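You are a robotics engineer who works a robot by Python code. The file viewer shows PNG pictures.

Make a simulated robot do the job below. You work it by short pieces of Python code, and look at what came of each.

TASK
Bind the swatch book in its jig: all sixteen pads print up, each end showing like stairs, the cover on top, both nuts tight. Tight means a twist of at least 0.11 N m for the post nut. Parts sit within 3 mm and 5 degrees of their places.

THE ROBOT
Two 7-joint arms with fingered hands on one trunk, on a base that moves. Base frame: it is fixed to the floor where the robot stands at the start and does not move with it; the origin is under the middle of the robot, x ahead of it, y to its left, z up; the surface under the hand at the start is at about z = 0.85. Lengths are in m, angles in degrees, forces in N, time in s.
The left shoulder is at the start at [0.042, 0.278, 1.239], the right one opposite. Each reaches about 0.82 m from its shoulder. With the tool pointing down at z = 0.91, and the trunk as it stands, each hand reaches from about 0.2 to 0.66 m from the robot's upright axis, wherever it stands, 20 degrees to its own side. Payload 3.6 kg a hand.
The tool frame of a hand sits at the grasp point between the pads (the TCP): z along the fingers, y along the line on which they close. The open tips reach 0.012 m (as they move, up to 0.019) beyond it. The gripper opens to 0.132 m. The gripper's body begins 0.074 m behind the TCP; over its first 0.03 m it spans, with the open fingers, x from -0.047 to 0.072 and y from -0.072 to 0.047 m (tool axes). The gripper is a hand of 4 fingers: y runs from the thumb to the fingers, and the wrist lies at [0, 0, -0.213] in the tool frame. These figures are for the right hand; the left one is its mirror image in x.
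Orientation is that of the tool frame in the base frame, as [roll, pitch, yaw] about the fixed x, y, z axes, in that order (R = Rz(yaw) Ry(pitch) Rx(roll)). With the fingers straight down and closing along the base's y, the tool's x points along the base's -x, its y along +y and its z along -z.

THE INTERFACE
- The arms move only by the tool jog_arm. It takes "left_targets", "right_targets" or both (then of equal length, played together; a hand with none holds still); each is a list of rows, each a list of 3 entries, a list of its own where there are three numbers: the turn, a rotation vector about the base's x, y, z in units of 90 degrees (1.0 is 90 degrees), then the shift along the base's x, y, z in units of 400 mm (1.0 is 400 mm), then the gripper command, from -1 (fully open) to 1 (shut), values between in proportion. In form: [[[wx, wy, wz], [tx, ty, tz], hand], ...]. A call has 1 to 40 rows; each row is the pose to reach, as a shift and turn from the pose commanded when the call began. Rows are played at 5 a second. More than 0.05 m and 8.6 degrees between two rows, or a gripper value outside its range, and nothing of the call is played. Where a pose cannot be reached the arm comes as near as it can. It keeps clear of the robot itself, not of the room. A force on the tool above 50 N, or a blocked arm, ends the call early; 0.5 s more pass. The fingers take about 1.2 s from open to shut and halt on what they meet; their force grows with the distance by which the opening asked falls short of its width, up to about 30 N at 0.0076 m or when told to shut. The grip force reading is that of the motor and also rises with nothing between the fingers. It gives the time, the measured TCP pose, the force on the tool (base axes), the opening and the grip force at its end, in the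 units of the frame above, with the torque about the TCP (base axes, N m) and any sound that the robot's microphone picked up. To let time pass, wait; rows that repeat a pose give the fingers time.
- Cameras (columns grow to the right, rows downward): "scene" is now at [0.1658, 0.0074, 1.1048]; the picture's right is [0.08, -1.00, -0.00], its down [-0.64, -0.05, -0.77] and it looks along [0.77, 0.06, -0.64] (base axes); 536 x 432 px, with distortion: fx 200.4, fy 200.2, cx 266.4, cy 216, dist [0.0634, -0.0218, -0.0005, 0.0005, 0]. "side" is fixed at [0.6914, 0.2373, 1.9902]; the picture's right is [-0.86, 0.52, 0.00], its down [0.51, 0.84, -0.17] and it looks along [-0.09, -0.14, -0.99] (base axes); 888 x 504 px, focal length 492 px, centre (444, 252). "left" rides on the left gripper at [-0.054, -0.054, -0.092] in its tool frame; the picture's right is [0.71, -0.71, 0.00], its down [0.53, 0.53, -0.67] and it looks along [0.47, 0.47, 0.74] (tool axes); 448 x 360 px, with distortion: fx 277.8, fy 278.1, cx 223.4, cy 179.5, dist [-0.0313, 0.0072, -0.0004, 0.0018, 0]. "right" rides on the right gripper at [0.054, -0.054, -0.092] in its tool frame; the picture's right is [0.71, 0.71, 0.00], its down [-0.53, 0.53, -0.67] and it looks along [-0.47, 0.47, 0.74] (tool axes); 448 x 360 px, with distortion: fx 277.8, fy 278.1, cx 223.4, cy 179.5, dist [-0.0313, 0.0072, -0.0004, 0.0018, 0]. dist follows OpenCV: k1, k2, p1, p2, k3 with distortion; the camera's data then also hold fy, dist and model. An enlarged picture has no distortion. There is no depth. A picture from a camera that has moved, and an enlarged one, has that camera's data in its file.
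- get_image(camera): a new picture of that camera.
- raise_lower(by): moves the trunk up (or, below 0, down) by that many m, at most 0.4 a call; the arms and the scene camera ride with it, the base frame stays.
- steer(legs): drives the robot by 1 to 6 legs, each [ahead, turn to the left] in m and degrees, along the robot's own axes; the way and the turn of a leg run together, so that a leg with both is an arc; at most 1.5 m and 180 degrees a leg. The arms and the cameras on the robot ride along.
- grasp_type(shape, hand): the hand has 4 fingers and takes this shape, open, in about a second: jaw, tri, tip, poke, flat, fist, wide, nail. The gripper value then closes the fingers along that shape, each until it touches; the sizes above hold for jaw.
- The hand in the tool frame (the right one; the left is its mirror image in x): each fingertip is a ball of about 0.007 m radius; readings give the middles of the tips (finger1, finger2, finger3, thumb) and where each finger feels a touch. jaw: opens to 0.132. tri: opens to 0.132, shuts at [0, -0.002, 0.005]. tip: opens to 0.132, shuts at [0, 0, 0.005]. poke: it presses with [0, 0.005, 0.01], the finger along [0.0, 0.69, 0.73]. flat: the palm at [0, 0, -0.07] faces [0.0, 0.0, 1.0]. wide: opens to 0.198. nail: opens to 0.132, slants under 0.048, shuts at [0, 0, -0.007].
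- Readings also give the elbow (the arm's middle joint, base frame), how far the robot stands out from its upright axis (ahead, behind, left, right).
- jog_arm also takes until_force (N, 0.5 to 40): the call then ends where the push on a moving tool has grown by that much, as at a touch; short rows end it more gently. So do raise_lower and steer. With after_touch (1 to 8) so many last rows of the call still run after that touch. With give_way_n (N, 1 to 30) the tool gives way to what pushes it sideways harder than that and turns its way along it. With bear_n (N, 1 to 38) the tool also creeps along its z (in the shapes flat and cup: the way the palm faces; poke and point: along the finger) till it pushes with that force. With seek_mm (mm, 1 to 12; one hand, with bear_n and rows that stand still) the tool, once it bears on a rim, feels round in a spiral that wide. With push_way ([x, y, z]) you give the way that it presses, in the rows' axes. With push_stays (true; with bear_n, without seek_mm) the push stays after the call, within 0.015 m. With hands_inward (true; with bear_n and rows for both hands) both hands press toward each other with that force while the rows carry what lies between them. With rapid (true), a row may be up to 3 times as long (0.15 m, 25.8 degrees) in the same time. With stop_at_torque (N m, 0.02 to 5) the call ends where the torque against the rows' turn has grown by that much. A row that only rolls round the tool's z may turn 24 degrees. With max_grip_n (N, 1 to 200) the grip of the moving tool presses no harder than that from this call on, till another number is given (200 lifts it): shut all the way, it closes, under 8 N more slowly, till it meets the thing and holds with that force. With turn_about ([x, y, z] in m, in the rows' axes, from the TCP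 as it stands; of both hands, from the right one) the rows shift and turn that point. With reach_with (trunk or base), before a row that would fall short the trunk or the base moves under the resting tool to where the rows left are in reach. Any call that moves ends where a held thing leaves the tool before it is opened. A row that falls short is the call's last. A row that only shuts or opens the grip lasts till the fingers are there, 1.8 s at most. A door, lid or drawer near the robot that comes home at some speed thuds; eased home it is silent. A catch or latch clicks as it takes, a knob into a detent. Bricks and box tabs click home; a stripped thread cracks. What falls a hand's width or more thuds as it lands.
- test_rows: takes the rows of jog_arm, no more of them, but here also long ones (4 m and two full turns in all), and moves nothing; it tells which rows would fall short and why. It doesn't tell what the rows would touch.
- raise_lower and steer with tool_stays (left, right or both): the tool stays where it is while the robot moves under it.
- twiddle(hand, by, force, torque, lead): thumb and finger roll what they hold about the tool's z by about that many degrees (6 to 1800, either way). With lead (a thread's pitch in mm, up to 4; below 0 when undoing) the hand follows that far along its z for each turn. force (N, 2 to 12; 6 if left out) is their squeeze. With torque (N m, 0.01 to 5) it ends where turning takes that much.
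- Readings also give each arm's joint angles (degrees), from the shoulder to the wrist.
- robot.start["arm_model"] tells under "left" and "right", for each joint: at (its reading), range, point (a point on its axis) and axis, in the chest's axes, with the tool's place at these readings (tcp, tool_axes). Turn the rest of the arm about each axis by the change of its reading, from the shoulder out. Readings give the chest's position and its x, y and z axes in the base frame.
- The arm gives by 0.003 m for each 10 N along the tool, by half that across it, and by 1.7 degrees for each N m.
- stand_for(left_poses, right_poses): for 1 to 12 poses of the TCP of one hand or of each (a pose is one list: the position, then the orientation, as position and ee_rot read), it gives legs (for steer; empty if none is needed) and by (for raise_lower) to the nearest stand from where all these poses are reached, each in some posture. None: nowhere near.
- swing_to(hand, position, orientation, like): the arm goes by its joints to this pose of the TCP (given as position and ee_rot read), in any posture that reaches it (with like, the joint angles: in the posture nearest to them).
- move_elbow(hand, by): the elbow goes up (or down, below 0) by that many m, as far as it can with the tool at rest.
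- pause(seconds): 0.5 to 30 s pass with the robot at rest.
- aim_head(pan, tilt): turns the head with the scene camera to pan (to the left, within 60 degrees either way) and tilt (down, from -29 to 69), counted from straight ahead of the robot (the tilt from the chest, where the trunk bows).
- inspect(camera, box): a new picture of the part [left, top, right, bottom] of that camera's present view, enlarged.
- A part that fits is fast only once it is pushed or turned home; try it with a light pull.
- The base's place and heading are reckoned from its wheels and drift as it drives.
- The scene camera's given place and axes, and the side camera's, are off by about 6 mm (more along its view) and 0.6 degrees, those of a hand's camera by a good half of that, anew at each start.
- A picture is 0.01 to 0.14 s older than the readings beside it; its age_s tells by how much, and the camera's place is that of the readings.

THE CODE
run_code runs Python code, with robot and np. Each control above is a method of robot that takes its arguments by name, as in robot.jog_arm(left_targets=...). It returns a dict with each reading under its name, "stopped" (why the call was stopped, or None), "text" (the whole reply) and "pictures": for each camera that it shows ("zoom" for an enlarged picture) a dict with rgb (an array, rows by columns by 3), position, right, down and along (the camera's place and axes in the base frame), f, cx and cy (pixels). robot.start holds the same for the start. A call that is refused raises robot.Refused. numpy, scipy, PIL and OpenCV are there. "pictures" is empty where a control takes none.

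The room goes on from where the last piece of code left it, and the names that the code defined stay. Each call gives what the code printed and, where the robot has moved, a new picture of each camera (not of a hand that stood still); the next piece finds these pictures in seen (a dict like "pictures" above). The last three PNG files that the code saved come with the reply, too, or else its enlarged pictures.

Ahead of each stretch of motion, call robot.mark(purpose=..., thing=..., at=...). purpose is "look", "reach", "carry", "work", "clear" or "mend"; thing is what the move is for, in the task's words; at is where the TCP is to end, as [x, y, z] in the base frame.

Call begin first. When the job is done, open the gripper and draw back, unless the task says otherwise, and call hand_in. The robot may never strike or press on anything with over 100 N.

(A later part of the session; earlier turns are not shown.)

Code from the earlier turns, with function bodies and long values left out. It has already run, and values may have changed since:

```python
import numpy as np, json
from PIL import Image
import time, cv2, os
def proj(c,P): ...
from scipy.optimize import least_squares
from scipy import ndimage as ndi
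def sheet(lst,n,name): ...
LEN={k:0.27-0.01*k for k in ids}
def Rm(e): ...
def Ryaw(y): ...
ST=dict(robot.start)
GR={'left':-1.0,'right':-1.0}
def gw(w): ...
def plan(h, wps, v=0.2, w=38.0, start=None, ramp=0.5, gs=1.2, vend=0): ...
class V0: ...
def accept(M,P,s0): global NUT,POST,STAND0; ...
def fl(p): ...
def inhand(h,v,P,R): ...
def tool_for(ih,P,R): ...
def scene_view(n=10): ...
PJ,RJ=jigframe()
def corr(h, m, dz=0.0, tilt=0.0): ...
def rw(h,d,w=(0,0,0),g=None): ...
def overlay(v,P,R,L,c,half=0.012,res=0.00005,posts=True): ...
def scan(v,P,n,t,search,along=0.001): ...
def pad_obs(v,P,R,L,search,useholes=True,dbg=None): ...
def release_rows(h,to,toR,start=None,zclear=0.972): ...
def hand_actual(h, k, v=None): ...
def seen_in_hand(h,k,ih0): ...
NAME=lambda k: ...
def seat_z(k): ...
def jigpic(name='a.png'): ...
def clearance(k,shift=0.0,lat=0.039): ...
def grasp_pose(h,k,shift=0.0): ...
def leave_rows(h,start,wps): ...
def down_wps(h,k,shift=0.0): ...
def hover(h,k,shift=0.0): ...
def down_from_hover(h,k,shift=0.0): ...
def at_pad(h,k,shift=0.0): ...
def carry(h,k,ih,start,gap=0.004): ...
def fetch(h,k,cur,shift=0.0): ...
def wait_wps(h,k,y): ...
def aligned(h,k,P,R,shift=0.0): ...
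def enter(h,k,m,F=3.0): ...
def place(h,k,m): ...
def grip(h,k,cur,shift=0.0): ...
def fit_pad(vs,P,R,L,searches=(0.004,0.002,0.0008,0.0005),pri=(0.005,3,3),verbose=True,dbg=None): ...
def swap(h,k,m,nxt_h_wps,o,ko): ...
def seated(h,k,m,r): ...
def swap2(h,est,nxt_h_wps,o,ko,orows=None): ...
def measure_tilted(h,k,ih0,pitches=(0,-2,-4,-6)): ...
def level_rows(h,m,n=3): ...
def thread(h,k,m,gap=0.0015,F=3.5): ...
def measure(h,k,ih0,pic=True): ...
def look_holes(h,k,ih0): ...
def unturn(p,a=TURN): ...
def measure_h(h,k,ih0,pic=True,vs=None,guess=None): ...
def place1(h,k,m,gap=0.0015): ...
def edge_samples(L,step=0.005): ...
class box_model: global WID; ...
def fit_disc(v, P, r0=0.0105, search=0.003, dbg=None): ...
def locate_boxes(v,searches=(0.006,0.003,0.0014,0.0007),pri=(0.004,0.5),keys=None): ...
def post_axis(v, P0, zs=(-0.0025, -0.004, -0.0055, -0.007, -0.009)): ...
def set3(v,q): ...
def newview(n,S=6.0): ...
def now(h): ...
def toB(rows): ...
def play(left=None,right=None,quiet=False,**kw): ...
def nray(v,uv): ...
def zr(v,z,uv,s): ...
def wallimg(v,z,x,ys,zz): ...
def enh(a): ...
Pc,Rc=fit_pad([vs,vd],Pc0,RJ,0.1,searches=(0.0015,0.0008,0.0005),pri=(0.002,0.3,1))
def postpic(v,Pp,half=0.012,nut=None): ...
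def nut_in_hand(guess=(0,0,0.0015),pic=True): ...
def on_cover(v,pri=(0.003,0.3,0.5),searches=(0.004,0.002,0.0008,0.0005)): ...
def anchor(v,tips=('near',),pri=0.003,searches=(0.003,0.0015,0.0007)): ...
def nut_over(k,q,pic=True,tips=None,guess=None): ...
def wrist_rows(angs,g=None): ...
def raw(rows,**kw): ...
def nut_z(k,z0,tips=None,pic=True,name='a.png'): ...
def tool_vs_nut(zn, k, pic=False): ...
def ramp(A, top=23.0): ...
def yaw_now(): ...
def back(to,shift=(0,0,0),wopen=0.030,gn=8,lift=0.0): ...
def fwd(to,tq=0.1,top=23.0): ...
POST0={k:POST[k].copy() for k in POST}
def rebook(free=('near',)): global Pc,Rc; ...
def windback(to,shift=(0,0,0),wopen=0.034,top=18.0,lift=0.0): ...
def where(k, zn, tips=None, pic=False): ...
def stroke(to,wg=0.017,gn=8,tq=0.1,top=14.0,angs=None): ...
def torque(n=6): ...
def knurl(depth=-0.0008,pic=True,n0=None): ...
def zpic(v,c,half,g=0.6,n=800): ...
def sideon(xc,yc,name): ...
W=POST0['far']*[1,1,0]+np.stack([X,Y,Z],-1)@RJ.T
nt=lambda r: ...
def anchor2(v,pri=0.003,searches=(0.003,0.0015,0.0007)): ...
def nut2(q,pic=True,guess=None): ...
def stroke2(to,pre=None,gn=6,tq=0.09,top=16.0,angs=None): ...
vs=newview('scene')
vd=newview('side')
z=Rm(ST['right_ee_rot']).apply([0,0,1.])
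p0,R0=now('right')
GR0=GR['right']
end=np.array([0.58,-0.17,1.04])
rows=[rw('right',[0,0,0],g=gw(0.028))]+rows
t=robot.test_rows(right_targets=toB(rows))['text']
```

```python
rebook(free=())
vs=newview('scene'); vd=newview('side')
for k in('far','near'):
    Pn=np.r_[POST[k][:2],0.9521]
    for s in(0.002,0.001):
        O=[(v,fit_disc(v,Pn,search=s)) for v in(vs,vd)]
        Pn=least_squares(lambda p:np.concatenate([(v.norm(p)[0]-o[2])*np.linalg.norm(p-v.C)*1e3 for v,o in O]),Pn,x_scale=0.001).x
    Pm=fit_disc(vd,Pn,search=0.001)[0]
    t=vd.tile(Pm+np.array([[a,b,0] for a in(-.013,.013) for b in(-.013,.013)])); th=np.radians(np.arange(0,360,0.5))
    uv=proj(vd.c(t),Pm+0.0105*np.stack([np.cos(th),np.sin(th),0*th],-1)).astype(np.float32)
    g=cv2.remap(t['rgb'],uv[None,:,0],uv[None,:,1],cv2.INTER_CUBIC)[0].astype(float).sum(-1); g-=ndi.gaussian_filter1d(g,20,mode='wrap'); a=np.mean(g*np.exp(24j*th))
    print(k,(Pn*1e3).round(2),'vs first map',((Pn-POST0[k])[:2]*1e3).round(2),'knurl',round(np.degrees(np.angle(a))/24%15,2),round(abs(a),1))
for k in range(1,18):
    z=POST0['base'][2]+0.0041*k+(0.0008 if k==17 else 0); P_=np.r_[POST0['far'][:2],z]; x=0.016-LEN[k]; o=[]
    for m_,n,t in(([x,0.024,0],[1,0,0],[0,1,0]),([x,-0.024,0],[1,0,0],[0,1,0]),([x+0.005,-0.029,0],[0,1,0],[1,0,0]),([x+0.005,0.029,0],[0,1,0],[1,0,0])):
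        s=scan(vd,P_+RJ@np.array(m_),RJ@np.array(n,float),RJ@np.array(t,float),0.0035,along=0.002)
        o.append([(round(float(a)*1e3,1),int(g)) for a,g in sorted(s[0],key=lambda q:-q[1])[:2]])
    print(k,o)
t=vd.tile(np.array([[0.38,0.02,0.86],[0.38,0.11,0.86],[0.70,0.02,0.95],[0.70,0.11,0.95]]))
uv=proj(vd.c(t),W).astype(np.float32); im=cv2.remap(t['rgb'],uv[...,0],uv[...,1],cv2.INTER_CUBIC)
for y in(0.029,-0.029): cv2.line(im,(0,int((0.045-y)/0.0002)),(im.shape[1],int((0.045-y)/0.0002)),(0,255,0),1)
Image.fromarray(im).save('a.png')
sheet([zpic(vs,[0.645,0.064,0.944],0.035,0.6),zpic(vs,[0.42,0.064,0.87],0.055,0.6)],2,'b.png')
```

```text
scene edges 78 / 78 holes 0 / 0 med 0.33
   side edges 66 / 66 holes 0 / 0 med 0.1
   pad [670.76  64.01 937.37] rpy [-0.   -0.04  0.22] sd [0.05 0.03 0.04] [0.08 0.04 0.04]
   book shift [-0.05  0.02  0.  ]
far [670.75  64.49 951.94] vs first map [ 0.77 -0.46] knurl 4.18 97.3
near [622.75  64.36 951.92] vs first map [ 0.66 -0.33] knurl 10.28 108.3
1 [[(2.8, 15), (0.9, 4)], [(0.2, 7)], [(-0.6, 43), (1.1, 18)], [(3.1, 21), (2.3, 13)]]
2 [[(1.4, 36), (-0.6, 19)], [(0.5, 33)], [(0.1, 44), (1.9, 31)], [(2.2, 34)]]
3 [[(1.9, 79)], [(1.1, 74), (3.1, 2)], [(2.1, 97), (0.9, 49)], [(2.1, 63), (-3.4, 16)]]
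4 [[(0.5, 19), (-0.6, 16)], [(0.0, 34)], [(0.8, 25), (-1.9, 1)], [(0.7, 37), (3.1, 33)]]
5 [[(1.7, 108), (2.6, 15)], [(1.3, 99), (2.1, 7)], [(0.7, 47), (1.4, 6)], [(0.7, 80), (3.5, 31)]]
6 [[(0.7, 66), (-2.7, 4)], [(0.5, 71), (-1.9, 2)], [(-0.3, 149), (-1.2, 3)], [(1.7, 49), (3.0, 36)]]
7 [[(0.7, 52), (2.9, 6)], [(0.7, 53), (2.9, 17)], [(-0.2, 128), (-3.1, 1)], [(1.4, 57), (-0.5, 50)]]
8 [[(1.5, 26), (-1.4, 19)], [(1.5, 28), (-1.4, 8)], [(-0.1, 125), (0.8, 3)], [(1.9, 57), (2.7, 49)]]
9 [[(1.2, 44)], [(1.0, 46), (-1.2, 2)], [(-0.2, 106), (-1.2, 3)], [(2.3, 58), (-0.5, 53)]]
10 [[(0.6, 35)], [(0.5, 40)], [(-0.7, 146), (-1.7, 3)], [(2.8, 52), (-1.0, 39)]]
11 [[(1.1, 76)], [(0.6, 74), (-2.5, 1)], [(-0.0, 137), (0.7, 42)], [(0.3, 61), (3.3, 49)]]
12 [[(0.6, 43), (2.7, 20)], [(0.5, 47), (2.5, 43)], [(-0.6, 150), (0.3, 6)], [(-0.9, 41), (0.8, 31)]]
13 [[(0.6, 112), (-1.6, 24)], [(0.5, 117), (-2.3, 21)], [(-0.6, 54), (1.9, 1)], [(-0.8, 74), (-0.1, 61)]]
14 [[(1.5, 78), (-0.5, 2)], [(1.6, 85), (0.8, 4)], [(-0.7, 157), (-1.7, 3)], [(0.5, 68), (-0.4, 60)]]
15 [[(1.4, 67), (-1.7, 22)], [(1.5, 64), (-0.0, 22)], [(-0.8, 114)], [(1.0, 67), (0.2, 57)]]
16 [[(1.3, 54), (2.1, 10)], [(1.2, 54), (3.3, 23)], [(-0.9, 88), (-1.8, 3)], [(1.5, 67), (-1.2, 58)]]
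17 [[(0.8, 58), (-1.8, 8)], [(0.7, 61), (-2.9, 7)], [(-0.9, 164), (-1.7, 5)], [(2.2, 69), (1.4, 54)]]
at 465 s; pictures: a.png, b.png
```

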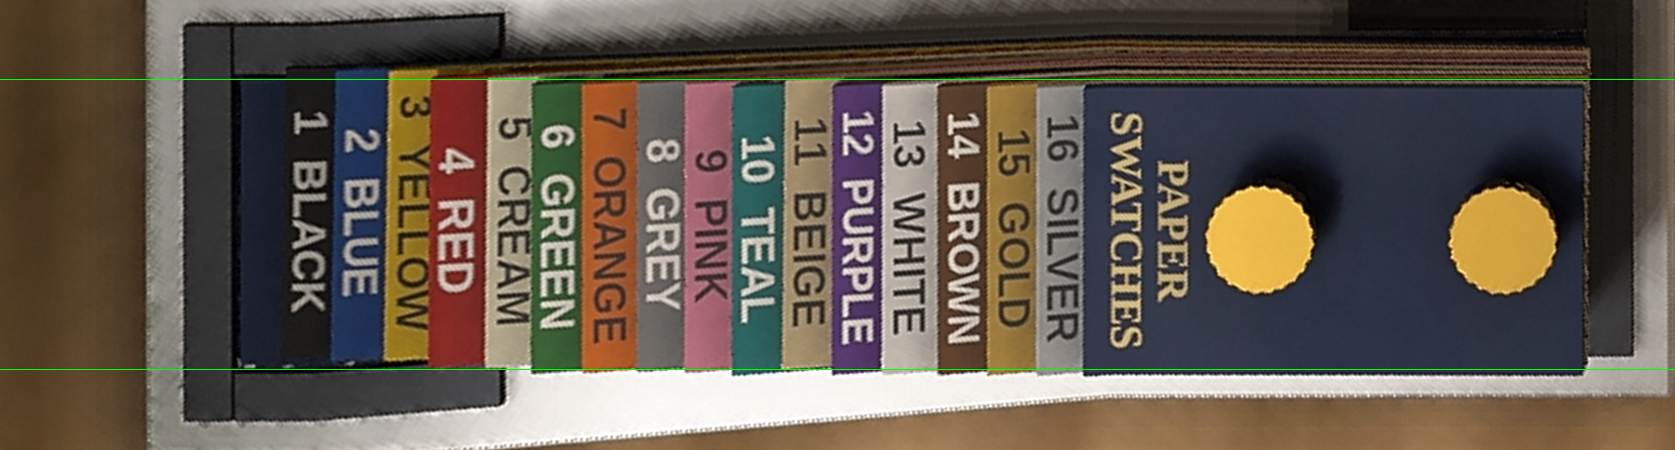

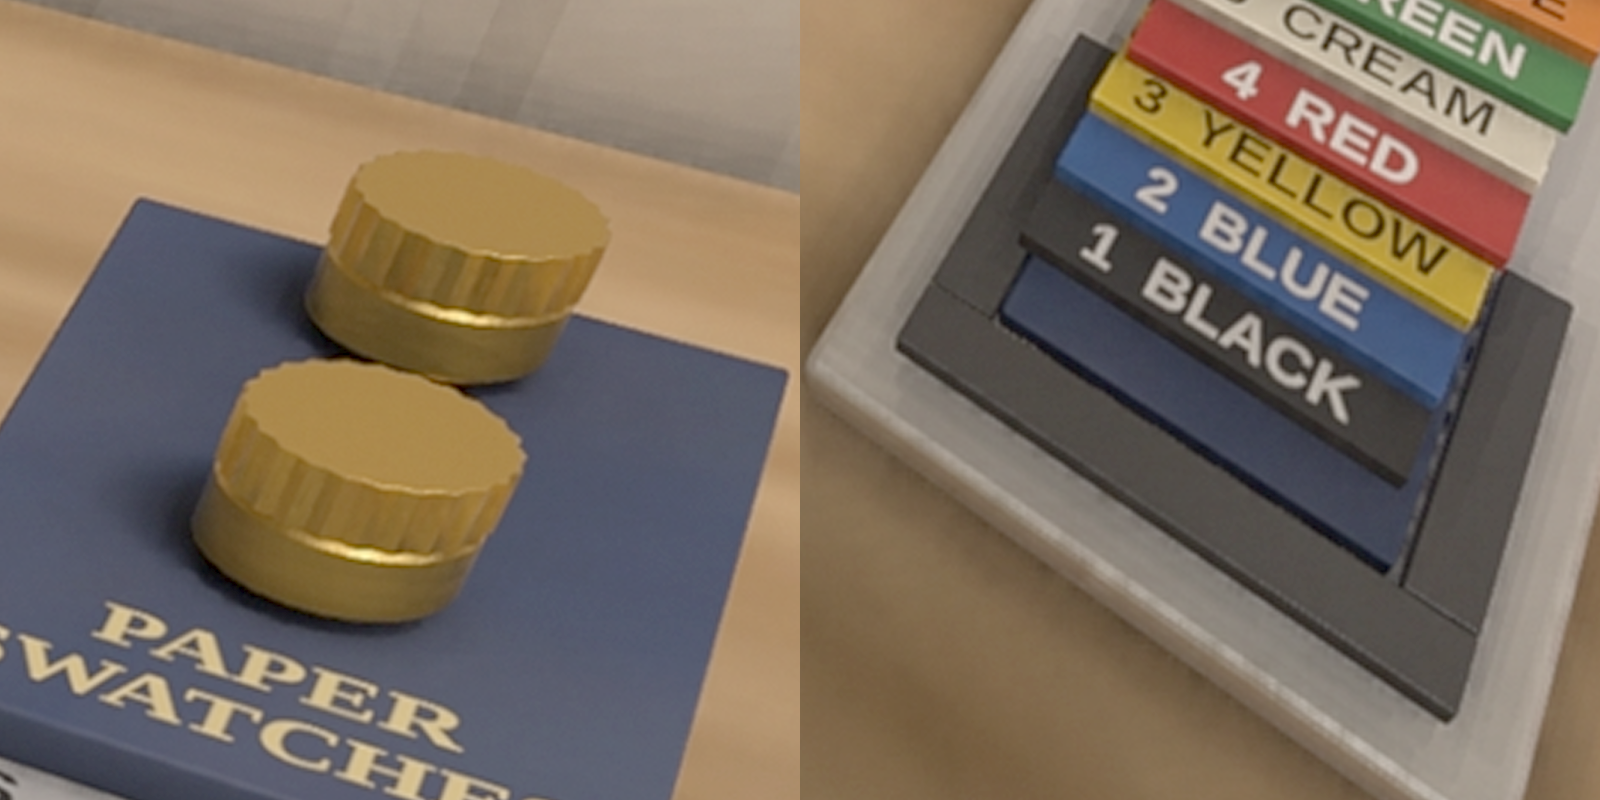

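Request:
hand_in()

```text
Handed in.
```

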